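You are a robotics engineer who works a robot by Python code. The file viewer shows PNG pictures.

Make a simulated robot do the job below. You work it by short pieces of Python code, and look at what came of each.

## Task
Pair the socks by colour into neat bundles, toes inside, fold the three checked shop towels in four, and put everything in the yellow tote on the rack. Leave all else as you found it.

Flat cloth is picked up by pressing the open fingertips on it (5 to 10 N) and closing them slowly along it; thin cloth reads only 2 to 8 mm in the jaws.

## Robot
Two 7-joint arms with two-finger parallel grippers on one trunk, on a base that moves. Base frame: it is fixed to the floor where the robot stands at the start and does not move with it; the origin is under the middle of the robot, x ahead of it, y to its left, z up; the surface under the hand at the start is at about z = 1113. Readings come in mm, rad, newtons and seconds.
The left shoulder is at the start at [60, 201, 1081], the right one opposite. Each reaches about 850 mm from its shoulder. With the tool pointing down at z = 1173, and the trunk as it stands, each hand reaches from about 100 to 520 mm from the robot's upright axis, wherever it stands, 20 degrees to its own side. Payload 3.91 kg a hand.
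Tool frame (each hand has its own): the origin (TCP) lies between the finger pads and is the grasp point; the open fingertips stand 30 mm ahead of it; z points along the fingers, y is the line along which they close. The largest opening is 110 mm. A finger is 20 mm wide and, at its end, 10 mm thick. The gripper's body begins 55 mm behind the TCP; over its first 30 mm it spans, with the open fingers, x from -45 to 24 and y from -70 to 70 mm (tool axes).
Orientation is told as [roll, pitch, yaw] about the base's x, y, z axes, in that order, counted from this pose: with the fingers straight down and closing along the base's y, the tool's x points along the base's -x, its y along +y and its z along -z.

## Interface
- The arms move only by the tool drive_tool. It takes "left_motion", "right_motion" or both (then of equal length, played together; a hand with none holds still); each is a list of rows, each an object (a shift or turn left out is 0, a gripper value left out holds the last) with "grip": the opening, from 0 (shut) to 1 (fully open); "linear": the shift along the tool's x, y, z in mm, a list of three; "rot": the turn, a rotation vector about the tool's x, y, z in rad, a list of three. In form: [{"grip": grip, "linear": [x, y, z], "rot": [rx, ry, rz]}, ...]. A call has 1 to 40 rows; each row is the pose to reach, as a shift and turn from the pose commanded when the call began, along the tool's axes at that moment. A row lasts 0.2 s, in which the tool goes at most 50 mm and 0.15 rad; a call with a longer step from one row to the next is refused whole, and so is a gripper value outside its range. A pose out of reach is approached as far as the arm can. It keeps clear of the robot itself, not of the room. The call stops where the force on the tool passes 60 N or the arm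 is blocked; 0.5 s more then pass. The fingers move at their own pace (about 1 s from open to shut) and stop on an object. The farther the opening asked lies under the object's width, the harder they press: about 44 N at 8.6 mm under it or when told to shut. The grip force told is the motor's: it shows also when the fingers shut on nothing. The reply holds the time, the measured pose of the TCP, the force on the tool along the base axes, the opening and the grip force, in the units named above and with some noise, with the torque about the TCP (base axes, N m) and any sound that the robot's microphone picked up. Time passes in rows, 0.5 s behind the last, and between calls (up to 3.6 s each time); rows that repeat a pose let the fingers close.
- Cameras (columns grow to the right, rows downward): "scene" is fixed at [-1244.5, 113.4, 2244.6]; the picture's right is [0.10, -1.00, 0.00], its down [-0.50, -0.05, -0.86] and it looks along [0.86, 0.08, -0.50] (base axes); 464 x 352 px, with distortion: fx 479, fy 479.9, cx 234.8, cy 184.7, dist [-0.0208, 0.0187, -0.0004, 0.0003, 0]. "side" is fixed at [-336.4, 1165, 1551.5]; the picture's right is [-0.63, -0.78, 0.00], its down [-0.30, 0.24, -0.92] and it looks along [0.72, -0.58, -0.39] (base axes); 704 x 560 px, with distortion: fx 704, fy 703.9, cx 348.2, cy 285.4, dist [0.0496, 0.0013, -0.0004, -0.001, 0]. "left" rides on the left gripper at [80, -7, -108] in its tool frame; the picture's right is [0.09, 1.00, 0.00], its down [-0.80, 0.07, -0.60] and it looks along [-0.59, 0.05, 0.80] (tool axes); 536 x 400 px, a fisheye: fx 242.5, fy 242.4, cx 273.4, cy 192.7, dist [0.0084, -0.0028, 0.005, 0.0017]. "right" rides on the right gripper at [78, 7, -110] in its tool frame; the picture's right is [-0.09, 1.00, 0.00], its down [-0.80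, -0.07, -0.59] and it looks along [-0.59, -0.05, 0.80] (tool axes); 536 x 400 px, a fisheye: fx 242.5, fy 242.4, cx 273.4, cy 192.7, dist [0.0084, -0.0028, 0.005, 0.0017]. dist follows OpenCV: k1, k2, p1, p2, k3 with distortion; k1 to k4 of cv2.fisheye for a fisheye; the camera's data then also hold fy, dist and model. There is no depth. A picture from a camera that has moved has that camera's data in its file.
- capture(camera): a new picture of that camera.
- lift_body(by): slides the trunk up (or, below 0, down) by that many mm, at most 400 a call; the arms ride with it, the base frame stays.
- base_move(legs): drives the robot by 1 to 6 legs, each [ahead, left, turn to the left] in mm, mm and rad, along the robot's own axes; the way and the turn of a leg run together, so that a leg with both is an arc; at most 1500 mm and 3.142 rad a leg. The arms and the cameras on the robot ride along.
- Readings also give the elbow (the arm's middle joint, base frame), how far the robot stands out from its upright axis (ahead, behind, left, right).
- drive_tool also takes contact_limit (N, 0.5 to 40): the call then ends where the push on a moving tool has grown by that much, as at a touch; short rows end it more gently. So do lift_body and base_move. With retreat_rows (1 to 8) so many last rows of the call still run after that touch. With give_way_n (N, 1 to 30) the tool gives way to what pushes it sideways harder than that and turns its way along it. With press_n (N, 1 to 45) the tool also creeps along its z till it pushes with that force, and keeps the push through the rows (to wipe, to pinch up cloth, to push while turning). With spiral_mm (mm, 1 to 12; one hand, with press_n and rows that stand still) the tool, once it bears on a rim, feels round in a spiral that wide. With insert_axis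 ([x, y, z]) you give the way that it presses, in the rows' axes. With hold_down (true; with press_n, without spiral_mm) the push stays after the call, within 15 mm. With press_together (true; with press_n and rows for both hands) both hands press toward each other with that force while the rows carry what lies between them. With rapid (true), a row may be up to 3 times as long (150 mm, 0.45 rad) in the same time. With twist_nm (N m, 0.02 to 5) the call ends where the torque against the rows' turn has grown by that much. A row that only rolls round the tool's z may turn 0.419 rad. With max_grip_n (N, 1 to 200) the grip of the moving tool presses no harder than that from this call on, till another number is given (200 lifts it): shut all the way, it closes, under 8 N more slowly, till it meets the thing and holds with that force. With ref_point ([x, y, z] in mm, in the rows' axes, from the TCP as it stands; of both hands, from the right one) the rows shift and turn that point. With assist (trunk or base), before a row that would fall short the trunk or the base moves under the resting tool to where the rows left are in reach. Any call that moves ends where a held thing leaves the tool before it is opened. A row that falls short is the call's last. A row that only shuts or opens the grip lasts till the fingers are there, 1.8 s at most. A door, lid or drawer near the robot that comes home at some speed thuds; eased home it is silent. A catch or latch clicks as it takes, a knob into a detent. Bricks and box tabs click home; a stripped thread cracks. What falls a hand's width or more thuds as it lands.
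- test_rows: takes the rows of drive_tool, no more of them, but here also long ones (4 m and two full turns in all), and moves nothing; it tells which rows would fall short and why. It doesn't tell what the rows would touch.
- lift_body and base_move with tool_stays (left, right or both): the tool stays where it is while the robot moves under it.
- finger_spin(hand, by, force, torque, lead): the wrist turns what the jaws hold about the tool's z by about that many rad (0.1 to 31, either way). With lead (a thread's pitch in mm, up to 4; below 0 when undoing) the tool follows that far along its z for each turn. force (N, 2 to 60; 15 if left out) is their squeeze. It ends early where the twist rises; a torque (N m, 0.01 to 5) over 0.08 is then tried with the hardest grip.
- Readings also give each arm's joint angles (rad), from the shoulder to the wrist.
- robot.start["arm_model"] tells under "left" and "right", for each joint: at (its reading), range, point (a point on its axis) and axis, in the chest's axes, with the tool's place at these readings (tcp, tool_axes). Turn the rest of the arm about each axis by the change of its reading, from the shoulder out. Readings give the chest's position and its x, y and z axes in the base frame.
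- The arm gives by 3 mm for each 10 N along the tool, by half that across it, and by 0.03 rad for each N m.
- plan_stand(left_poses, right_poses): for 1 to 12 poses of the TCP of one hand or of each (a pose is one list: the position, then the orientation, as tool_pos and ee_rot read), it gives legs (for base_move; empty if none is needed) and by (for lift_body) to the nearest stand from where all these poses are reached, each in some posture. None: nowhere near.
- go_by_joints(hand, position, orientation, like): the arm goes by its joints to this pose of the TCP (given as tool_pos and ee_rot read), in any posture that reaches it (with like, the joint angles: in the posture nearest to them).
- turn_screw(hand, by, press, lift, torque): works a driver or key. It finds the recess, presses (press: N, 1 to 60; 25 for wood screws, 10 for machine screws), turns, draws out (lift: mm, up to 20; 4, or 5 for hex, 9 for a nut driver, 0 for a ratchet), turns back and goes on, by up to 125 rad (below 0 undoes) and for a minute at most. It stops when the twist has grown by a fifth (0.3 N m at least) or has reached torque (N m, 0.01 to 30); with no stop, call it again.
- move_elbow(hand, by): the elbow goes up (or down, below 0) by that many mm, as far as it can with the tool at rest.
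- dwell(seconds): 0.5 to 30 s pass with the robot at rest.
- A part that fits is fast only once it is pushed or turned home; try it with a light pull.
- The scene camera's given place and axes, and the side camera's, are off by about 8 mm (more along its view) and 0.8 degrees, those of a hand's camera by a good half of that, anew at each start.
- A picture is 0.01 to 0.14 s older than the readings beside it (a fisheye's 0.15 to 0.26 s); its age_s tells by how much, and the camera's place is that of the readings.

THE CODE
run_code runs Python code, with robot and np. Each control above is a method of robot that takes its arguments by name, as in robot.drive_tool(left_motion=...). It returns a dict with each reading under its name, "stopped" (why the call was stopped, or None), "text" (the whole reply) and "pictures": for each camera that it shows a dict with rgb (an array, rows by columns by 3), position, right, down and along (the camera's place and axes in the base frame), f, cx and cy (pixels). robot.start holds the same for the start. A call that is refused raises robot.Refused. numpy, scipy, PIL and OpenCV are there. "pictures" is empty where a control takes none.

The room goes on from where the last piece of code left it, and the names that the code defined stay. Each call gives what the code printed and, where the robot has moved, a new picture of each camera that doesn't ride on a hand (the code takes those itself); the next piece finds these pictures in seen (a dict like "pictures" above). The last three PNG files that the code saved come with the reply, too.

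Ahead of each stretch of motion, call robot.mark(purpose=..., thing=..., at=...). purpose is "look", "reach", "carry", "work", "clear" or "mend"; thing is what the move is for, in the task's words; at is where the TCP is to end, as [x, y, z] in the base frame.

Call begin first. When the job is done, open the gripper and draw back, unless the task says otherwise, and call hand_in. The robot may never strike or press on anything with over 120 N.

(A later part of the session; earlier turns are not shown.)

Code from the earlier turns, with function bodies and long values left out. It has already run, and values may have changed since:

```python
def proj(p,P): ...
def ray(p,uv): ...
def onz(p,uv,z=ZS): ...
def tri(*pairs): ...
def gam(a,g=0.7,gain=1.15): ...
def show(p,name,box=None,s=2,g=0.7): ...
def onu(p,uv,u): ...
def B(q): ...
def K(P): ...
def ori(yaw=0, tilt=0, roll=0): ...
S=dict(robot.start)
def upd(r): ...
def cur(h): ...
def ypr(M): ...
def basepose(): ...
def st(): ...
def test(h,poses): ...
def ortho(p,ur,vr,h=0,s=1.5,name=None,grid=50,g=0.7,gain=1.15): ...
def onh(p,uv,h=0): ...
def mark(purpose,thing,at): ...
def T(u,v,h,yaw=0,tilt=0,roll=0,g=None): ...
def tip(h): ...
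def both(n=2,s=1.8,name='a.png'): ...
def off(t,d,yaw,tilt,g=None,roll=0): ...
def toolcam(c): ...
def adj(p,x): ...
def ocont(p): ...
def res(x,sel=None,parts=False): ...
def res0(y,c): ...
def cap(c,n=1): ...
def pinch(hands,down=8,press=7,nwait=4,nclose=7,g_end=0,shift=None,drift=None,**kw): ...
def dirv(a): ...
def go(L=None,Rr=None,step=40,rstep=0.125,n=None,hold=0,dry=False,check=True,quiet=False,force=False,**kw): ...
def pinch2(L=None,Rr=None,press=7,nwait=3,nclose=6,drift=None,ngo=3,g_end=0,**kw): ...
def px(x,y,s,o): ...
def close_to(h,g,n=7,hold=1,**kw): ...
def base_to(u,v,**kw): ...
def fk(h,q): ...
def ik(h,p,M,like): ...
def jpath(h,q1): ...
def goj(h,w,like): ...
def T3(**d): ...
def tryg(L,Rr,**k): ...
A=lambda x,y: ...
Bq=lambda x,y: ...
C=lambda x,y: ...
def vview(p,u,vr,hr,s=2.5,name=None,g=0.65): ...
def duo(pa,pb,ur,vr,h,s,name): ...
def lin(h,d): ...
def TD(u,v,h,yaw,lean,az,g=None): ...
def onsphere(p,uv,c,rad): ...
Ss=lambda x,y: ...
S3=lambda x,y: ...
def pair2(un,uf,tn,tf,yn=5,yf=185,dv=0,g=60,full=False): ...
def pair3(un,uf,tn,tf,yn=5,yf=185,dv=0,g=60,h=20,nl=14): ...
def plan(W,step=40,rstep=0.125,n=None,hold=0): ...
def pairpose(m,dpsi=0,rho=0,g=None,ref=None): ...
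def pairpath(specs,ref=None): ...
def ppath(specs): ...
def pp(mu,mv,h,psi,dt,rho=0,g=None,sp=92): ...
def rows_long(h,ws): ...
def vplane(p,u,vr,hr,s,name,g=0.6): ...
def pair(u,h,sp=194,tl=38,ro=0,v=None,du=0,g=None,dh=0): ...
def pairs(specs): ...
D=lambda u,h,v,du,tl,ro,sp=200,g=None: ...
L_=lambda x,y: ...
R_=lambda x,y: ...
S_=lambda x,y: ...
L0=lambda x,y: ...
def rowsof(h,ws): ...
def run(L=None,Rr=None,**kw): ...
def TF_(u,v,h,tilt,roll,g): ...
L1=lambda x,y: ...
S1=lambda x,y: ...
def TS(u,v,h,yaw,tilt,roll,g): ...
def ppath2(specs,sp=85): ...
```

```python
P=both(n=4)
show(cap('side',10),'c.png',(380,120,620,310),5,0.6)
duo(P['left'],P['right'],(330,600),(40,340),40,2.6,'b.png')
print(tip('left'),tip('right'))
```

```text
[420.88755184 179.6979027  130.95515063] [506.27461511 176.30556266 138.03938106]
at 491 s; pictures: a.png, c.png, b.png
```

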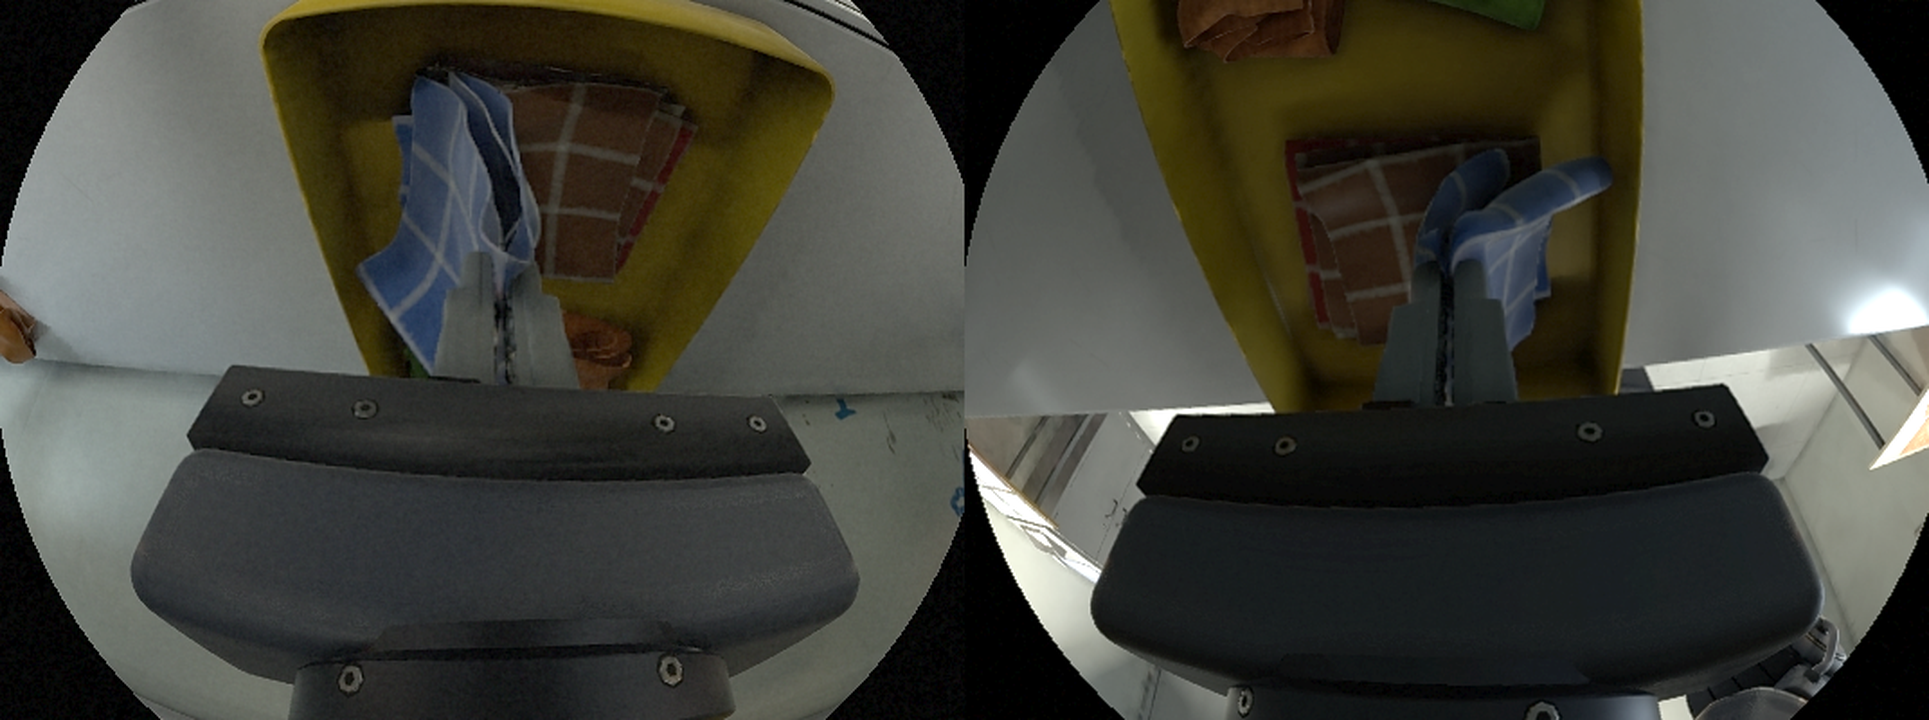

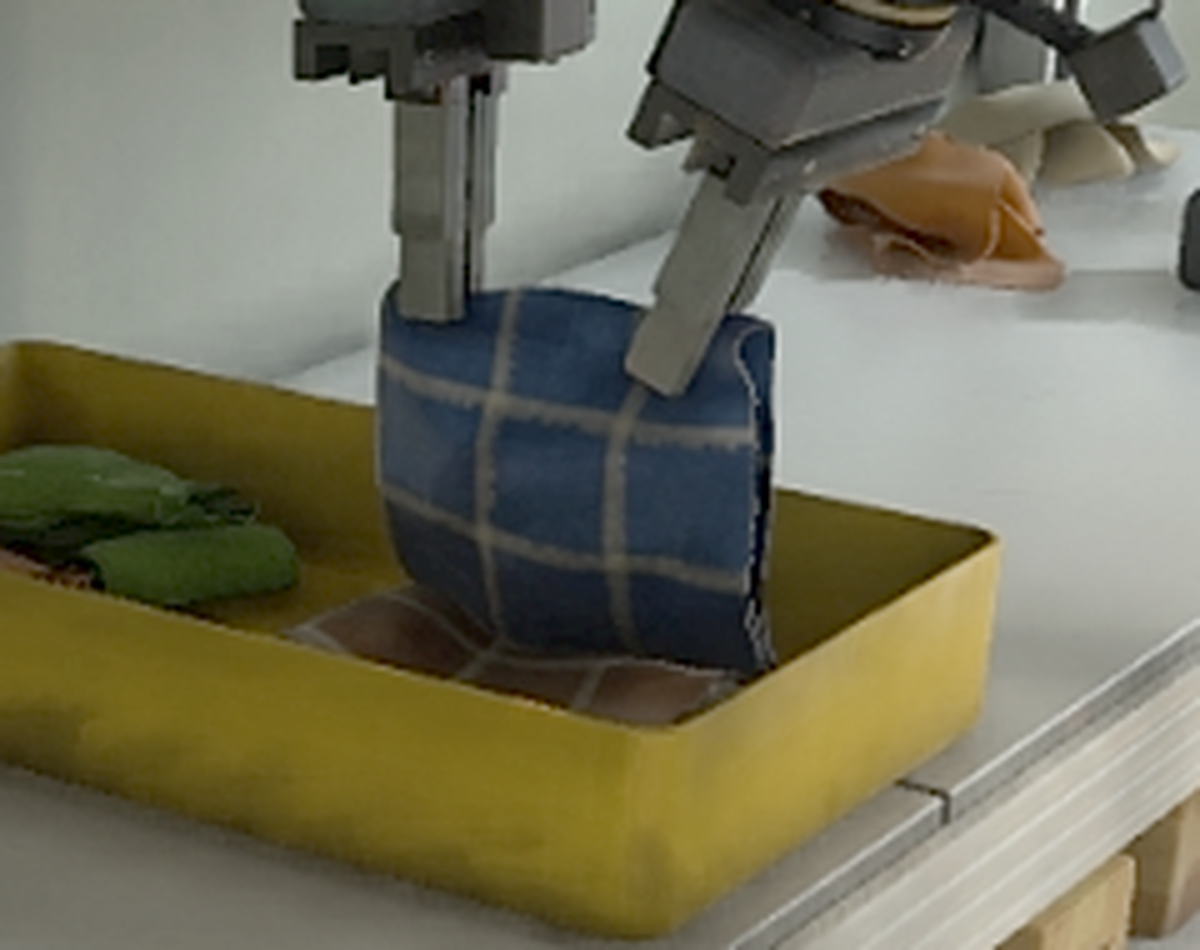

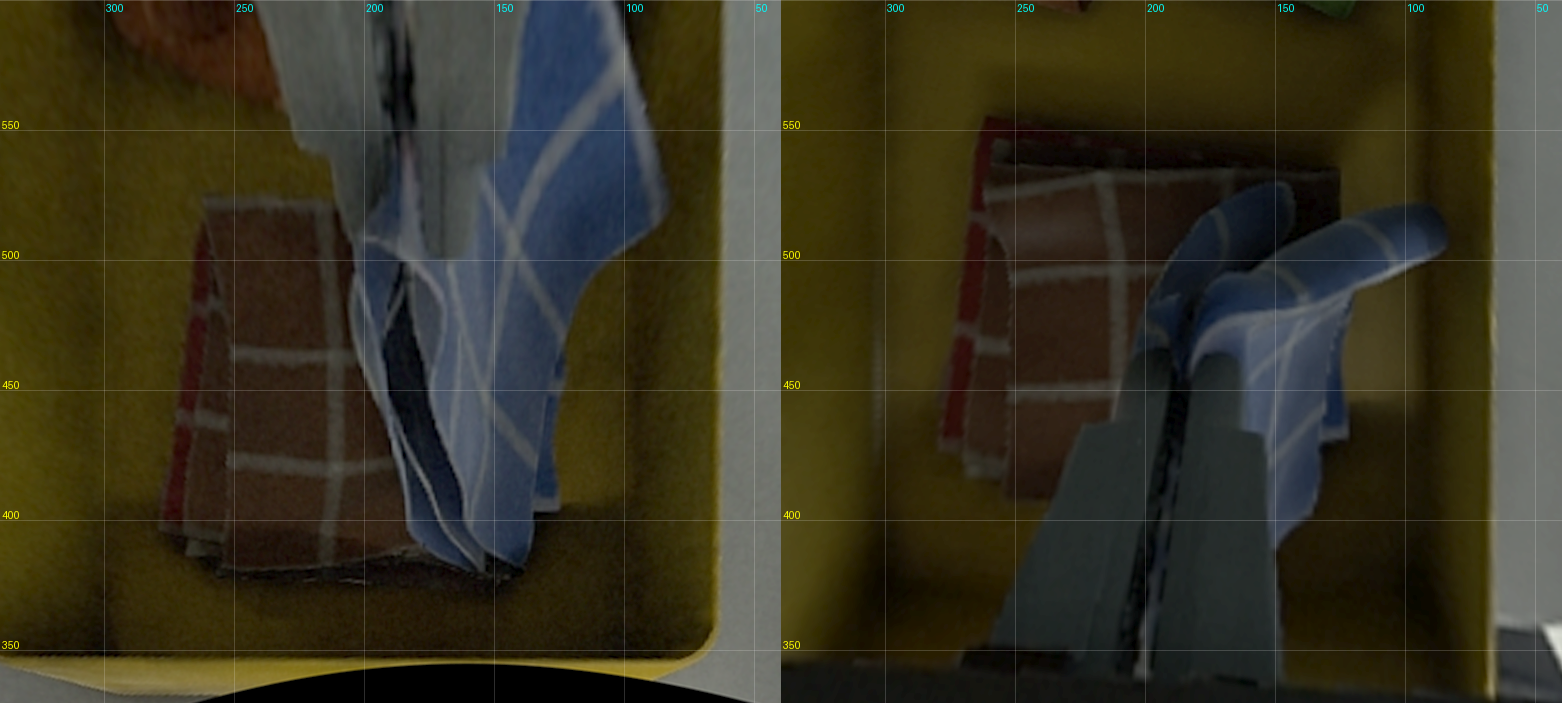

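```python
specs=[(463,205,120,-4,6,-4),(463,231,96,-4,7,-8),(463,249,72,-4,7,-12)]
print(tryg(*ppath2(specs+[(463,257,54,-4,7,-13)]),step=18))
mark('carry','blue checked towel',(463,262,83))
r=go(*ppath2(specs),step=18)
P=both(n=4)
show(P['left'],'b.png',(150,20,420,220),4,0.6)
show(P['right'],'c.png',(160,20,430,220),4,0.6)
```

```text
OK
left tcp [410.2 258.9  94.5] ytr [ -4.   23.3 -12. ] gap 3.9 gf 30.8 F [ 0.4 -0.5 -0.2] elbow [ 37. 363. 363.] q [-1.73  0.34 -1.52  1.9   0.21  0.88 -0.02]
right tcp [506.3 252.7 105.4] ytr [176.1   0.9  11.8] gap 2.9 gf 21.2 F [-1.9 -0.7  2.3] elbow [289.  85. 235.] q [-0.68  1.1   0.21  0.49 -0.58  1.96 -2.36]
base [-4.40000e+00  1.60454e+02  5.00000e-03] t 492.6 trunk [-583.0, 7.0] stopped None
at 493 s; pictures: scene, side, a.png, b.png, c.png
```

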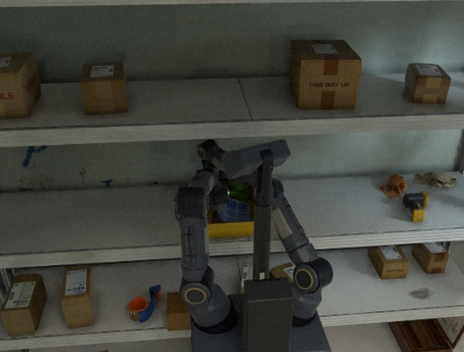

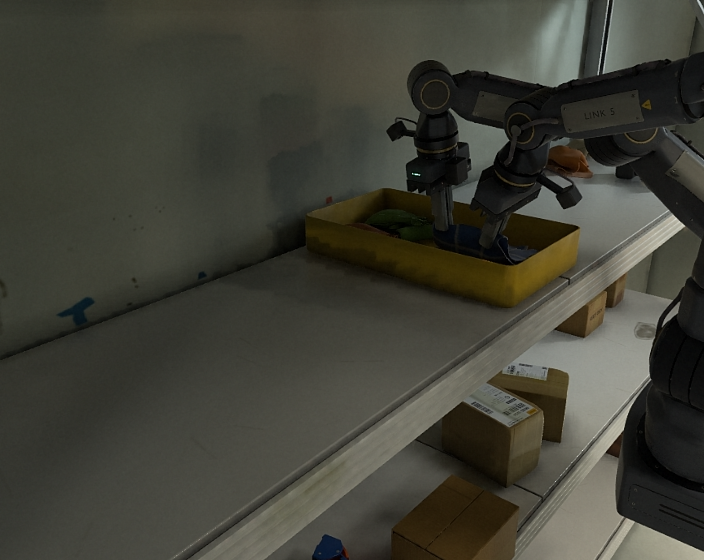

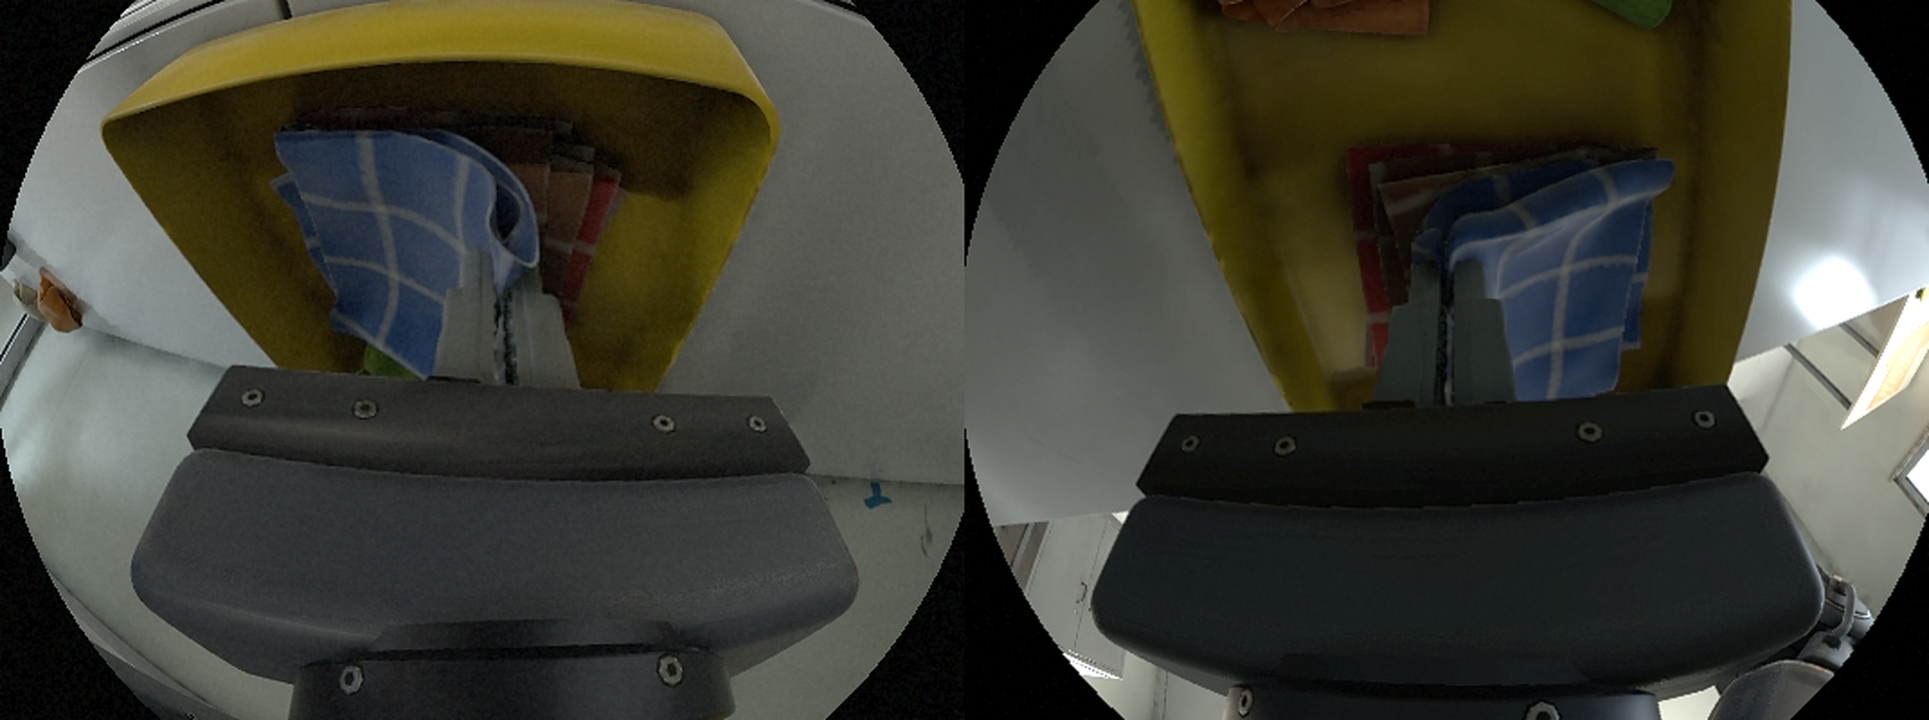

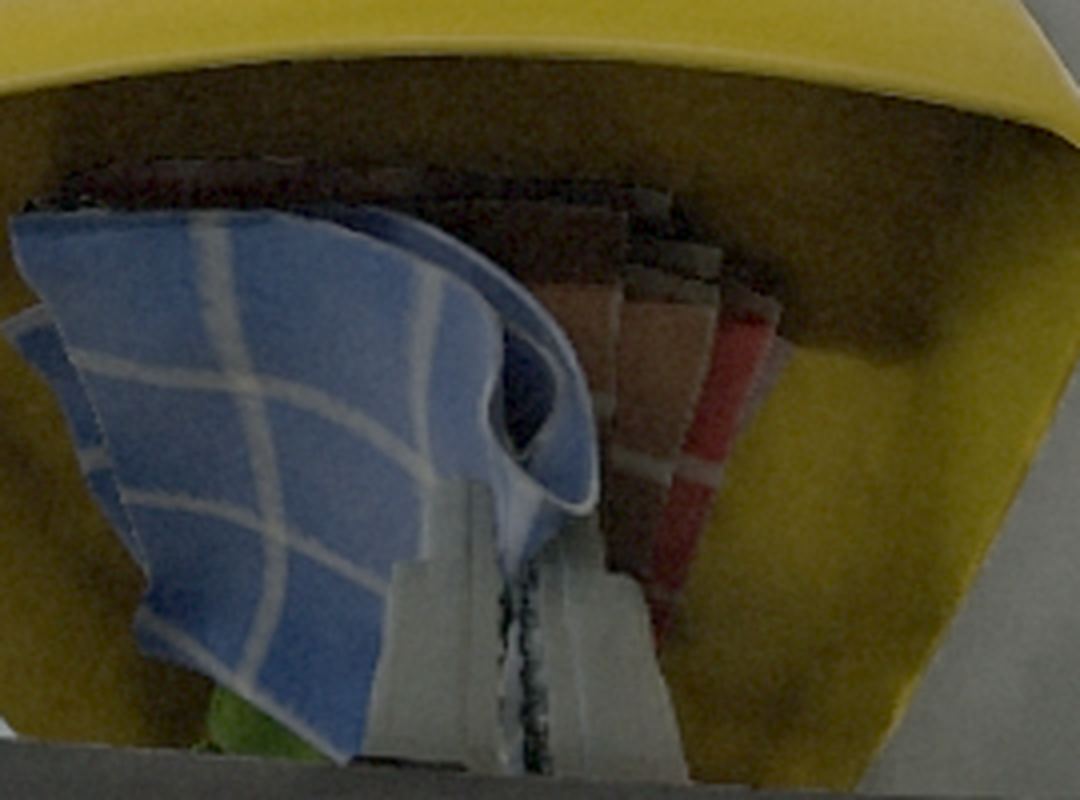

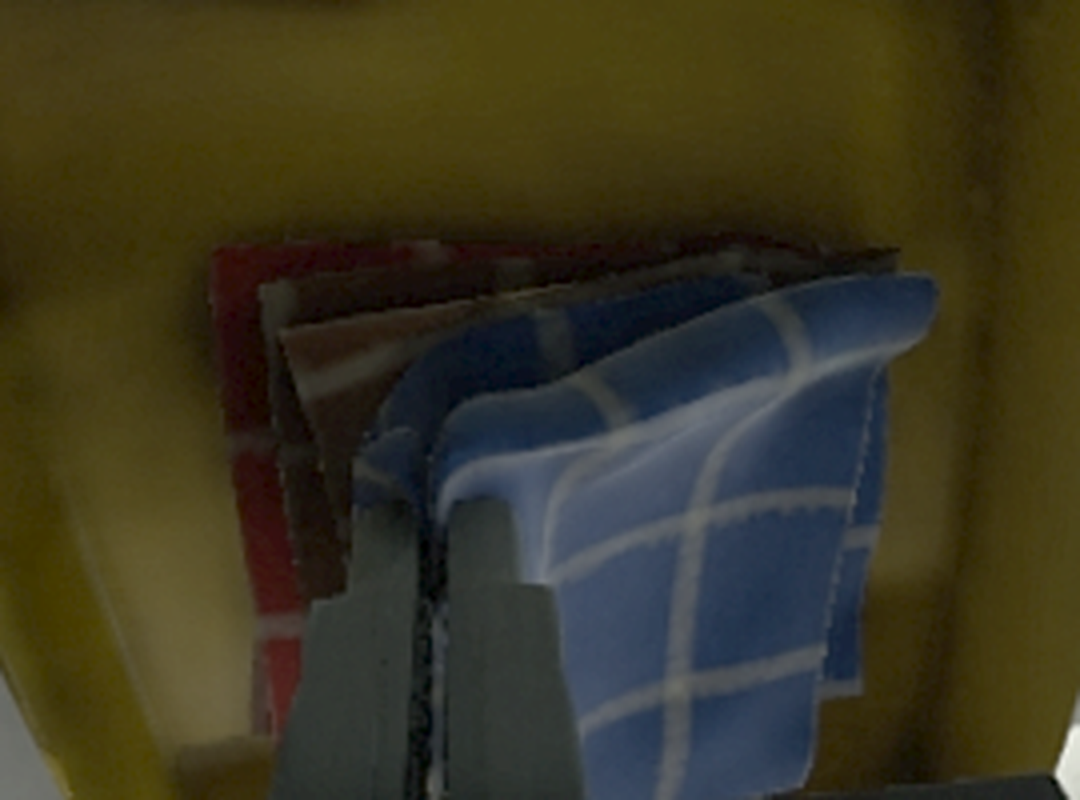

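```python
low=[(463,256,54,-4,7,-13)]
rel=[(463,257,54,-4,7,-13,14),(463,263,57,-4,7,-12,22),(463,270,68,-4,7,-10,30),(462,271,90,-4,7,-6,30),(460,250,122,-4,6,0,34)]
t=tryg(*ppath2(low+rel),step=10); print(t)
if t=='OK':
    r=go(*ppath2(low),step=12,quiet=True)
    mark('clear','blue checked towel',(460,250,152))
    r=go(*ppath2(rel),step=10)
    P=both(n=4)
    duo(P['left'],P['right'],(340,600),(70,330),55,3,'b.png')
    show(cap('side',10),'c.png',(380,150,620,310),5,0.6)
```

```text
OK
left tcp [405.8 253.5 145.9] ytr [-4.4 22.5  0.1] gap 33.0 gf 0.1 F [ 0.2  0.4 -0.2] elbow [ 18. 307. 357.] q [-1.79  0.52 -1.6   1.72  0.14  1.11  0.09]
right tcp [504.2 246.6 155.8] ytr [176.1   2.    0. ] gap 34.1 gf 0.1 F [-1.4 -0.8  2.1] elbow [285.  57. 254.] q [-0.64  1.01  0.28  0.46 -0.48  1.95 -2.36]
base [-4.40000e+00  1.60454e+02  5.00000e-03] t 497.2 trunk [-583.0, 7.0] stopped None
at 497 s; pictures: scene, side, a.png, b.png, c.png
```

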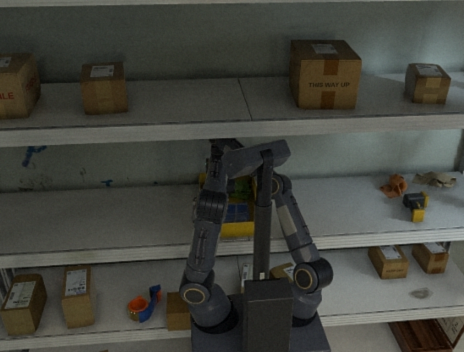

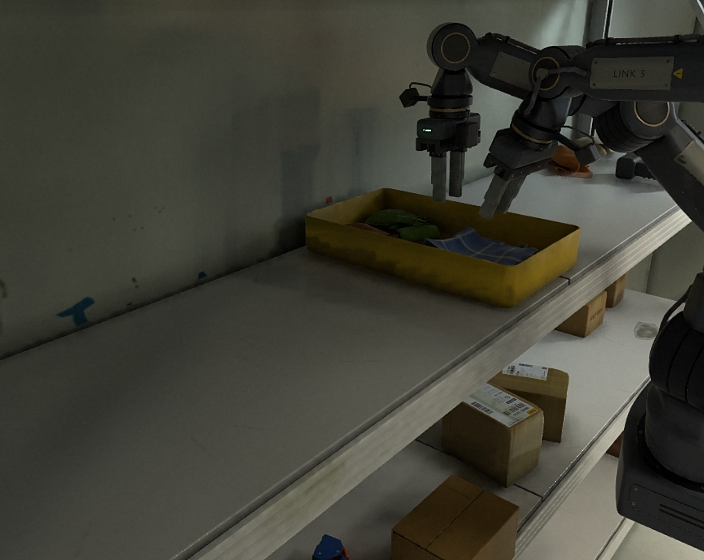

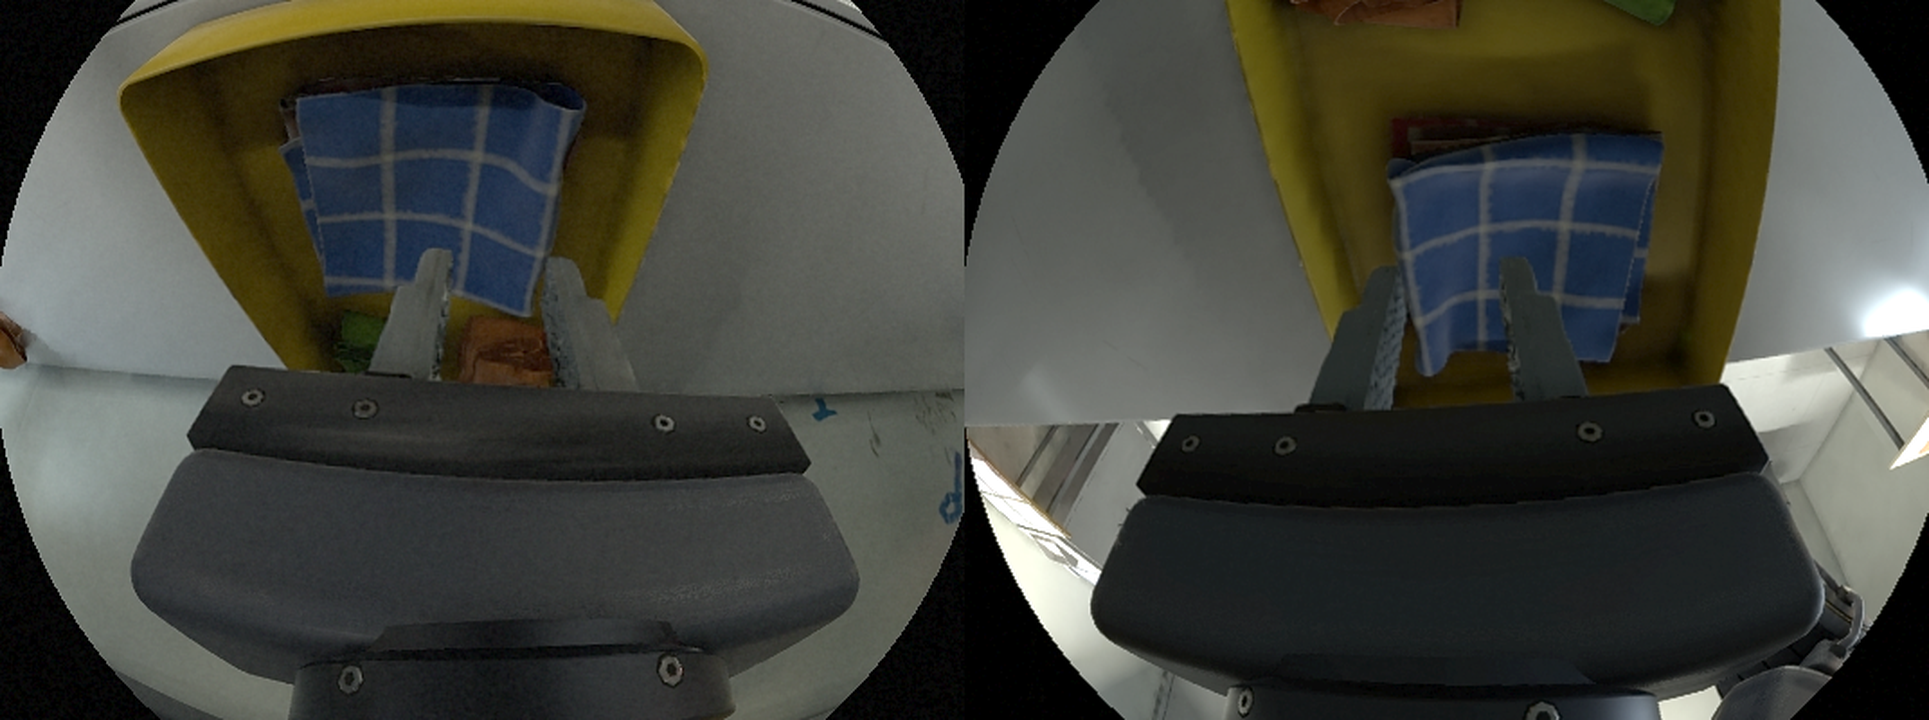

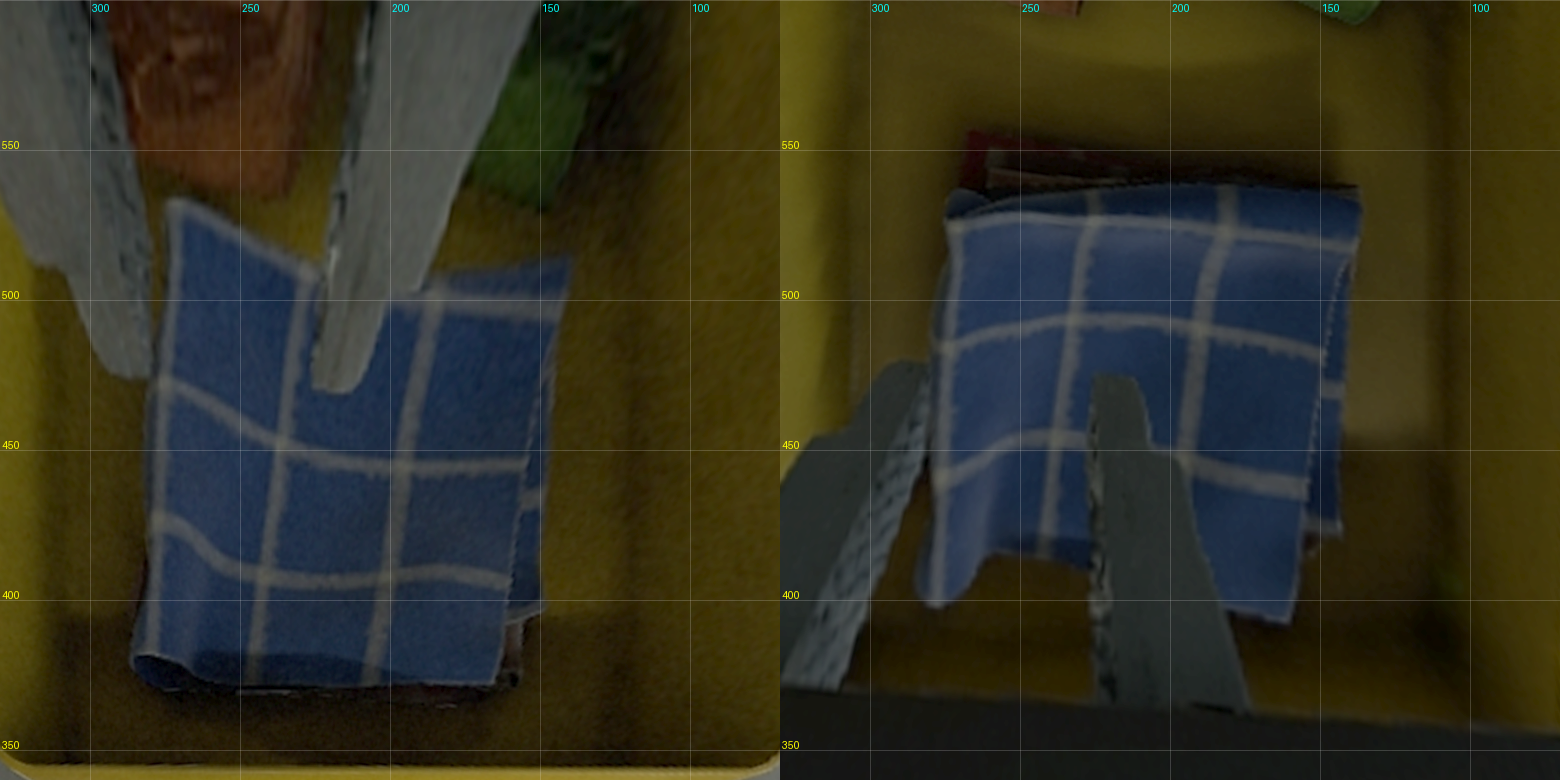

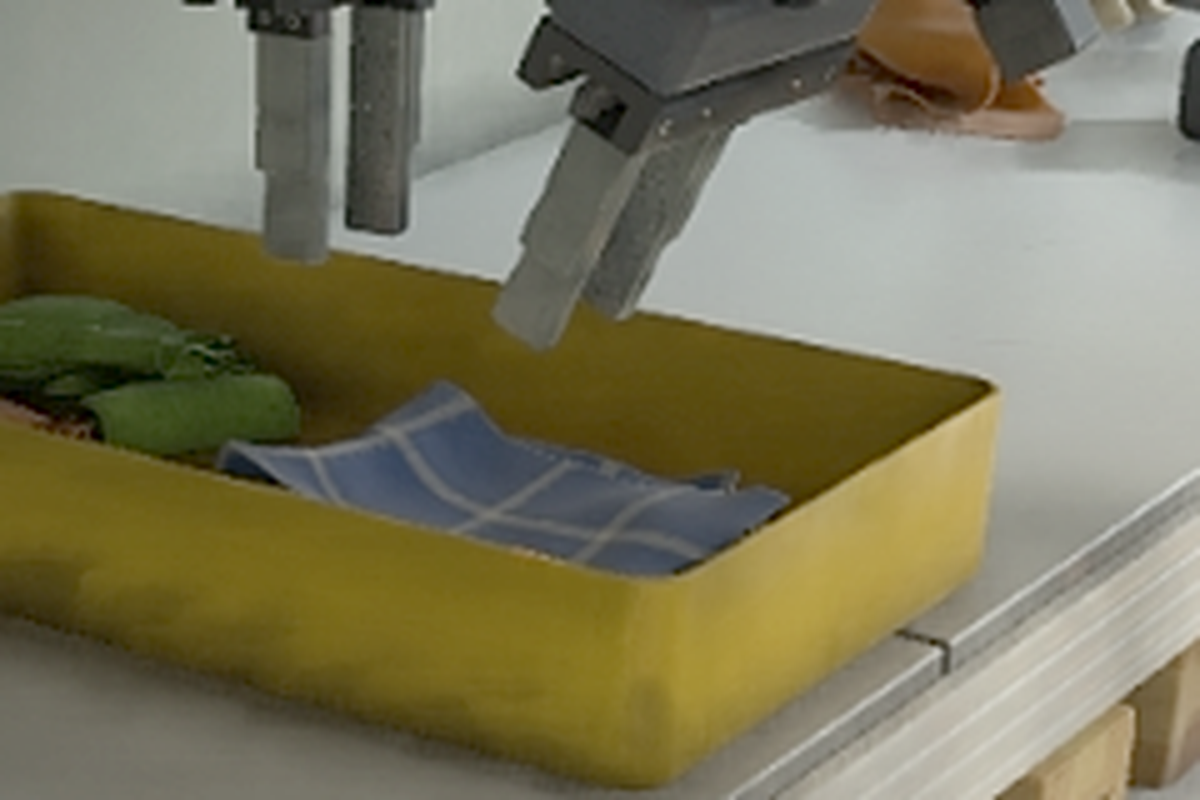

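```python
pl=cap('left',10); pr=cap('right',10); ps=cap('side',14)
show(pl,'a.png',(140,30,340,200),7,0.5)
show(pr,'b.png',(220,50,400,220),7,0.5)
L1=lambda x,y:(pl,px(x,y,1.8,(0,0))); R1=lambda x,y:(pr,px(x-965,y,1.8,(0,0))); S1=lambda x,y:(ps,px(x,y,5,(380,150)))
o=T3(farL=[L1(530,316),R1(1392,177)],farR=[L1(326,292),R1(1660,166)],farRs=[R1(1660,166),S1(465,392)],nearR=[L1(298,97),R1(1608,362)],inner=[L1(280,148),R1(1638,322)],nearL=[L1(580,98),R1(1425,374)],mid=[L1(390,218),R1(1568,230)])
print(S.keys())
```

```text
farL [529. 273.  58.] [0.7 0.7]
farR [518. 135.  49.] [0.3 0.3]
farRs [516. 133.  45.] [1.1 1.1]
nearR [379. 157.  40.] [1.2 1.2]
inner [408. 137.  37.] [0.9 0.9]
nearL [385. 286.  38.] [1.2 1.2]
mid [474. 184.  25.] [1.6 1.6]
dict_keys(['stopped', 'text', 'clock', 'left_tool_pos', 'left_ee_rot', 'left_ft_force', 'left_wrist_torque', 'left_finger_gap', 'left_gripper_force', 'left_joint angles', 'left_elbow', 'right_tool_pos', 'right_ee_rot', 'right_ft_force', 'right_wrist_torque', 'right_finger_gap', 'right_gripper_force', 'right_joint angles', 'right_elbow', 'trunk travel left (down, up)', 'robot x, y, heading', 'stands out', 'chest position', 'chest axes', 'pictures', 'arm_model', "left joints allow a turn about the tool's z of", "right joints allow a turn about the tool's z of", 'left_mean force', 'right_mean force', 'stops so far', 'stopped in leg 1', 'stopped in row 3 (right hand)'])
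at 497 s; pictures: a.png, b.png
```

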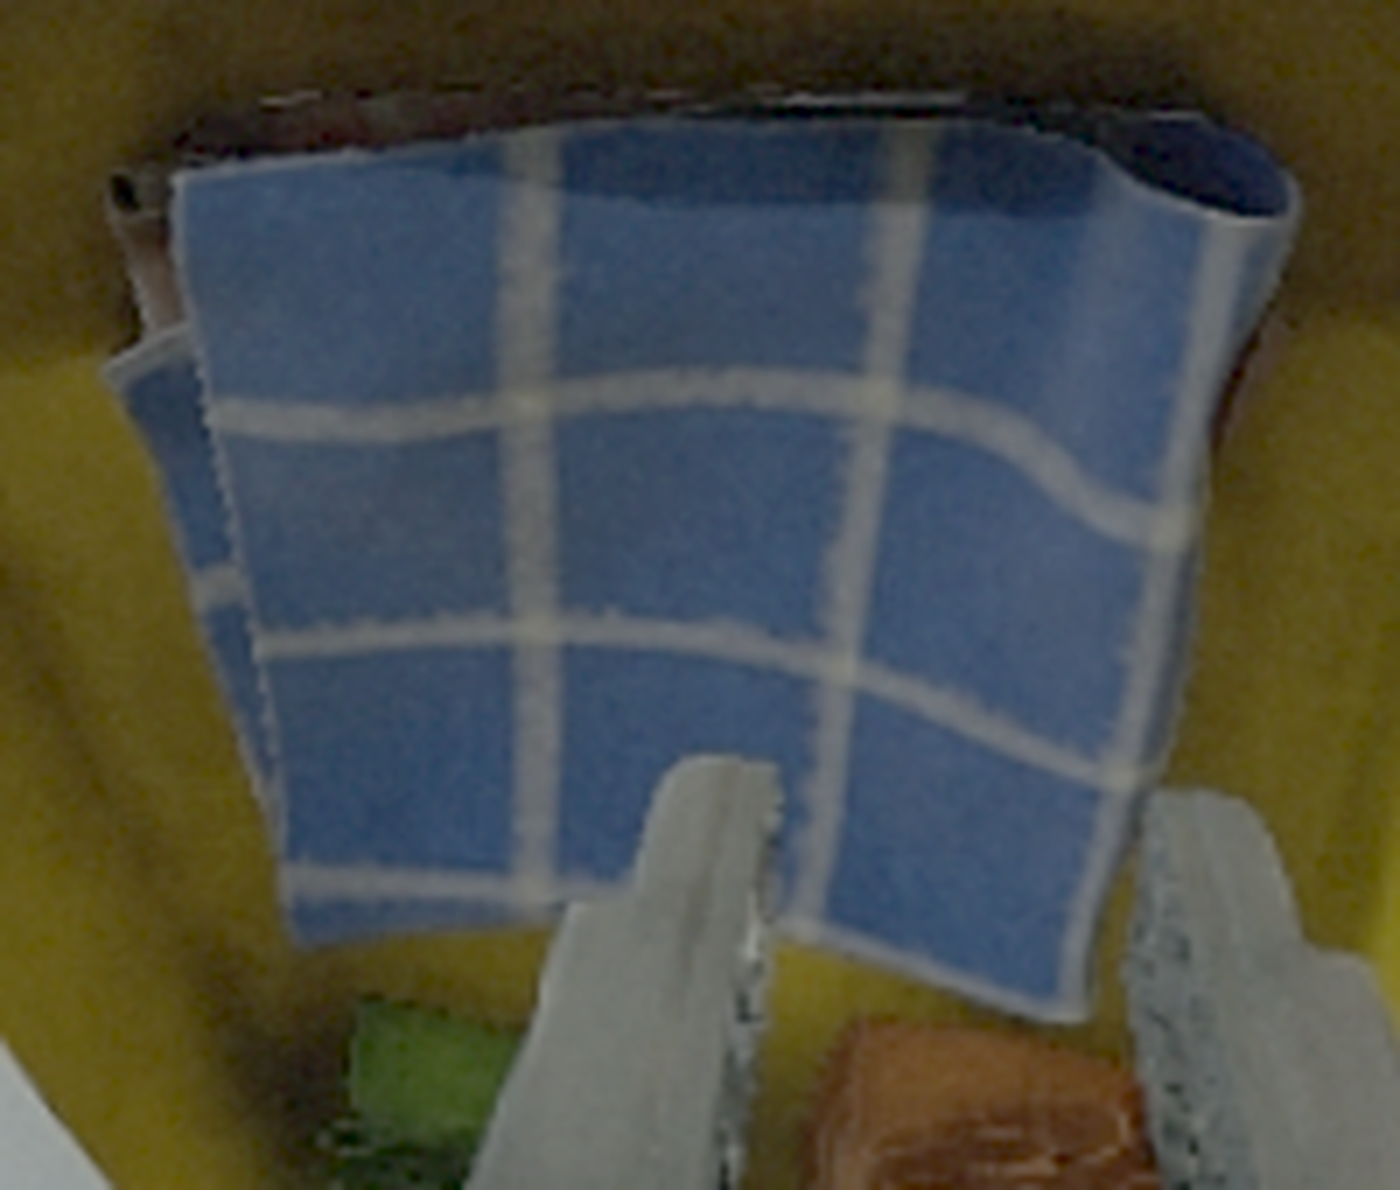

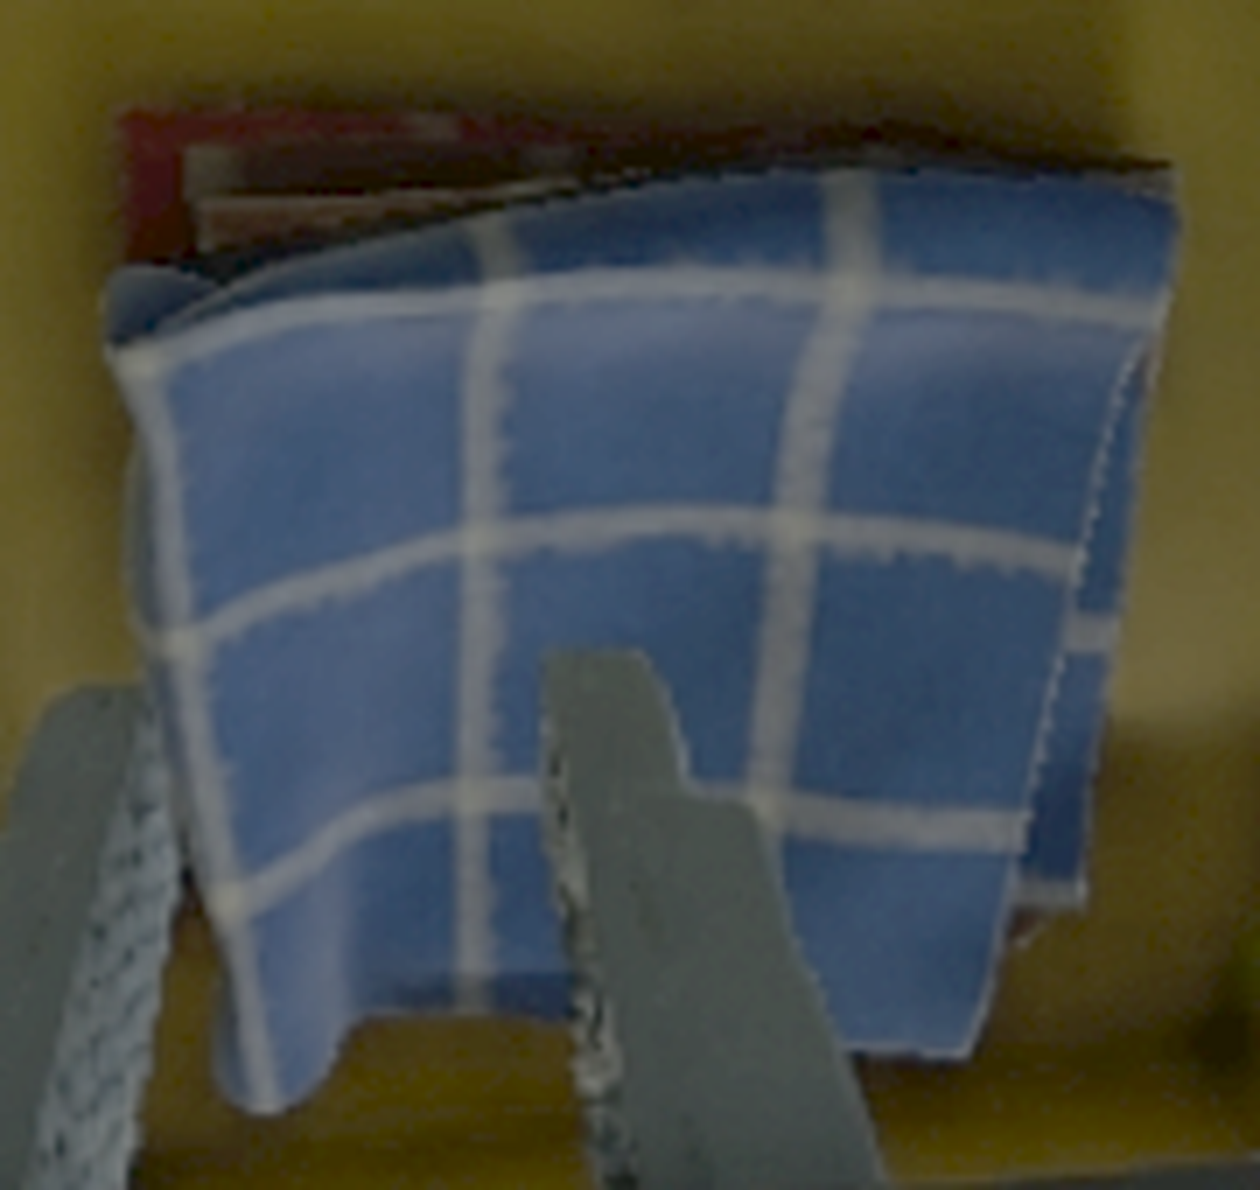

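```python
Lp=[T(340,275,126,-3,20,0,55),T(262,292,132,0,16,0,80)]
Rp=[T(450,175,130,172,2,0,55),T(350,85,134,164,2,0,70),T(255,35,134,158,0,0,80)]
t=tryg(Lp,Rp); print(t)
if t=='OK':
    mark('clear','yellow tote',(258,165,163))
    r=go(Lp,Rp)
    P=both(n=8)
    show(cap('side',12),'b.png',(290,160,600,320),4.5,0.6)
    show(cap('scene',12),'c.png',(180,150,464,260),5.5,0.6)
```

```text
OK
left tcp [253.4 291.7 161.3] ytr [ 0.  15.7  0.1] gap 80.1 gf 0.1 F [-0.3 -0.3 -0.2] elbow [-100.  224.  294.] q [-2.19  0.92 -2.29  1.94  0.38  1.51 -0.22]
right tcp [253.4  35.6 163.7] ytr [157.8   0.3   0. ] gap 80.1 gf 0.2 F [-1.2 -0.9  2.2] elbow [  23. -172.  336.] q [-0.41 -0.11  0.32  1.8  -0.22  1.68 -2.02]
base [-4.40000e+00  1.60454e+02  5.00000e-03] t 501.0 trunk [-583.0, 7.0] stopped None
at 501 s; pictures: scene, side, a.png, b.png, c.png
```

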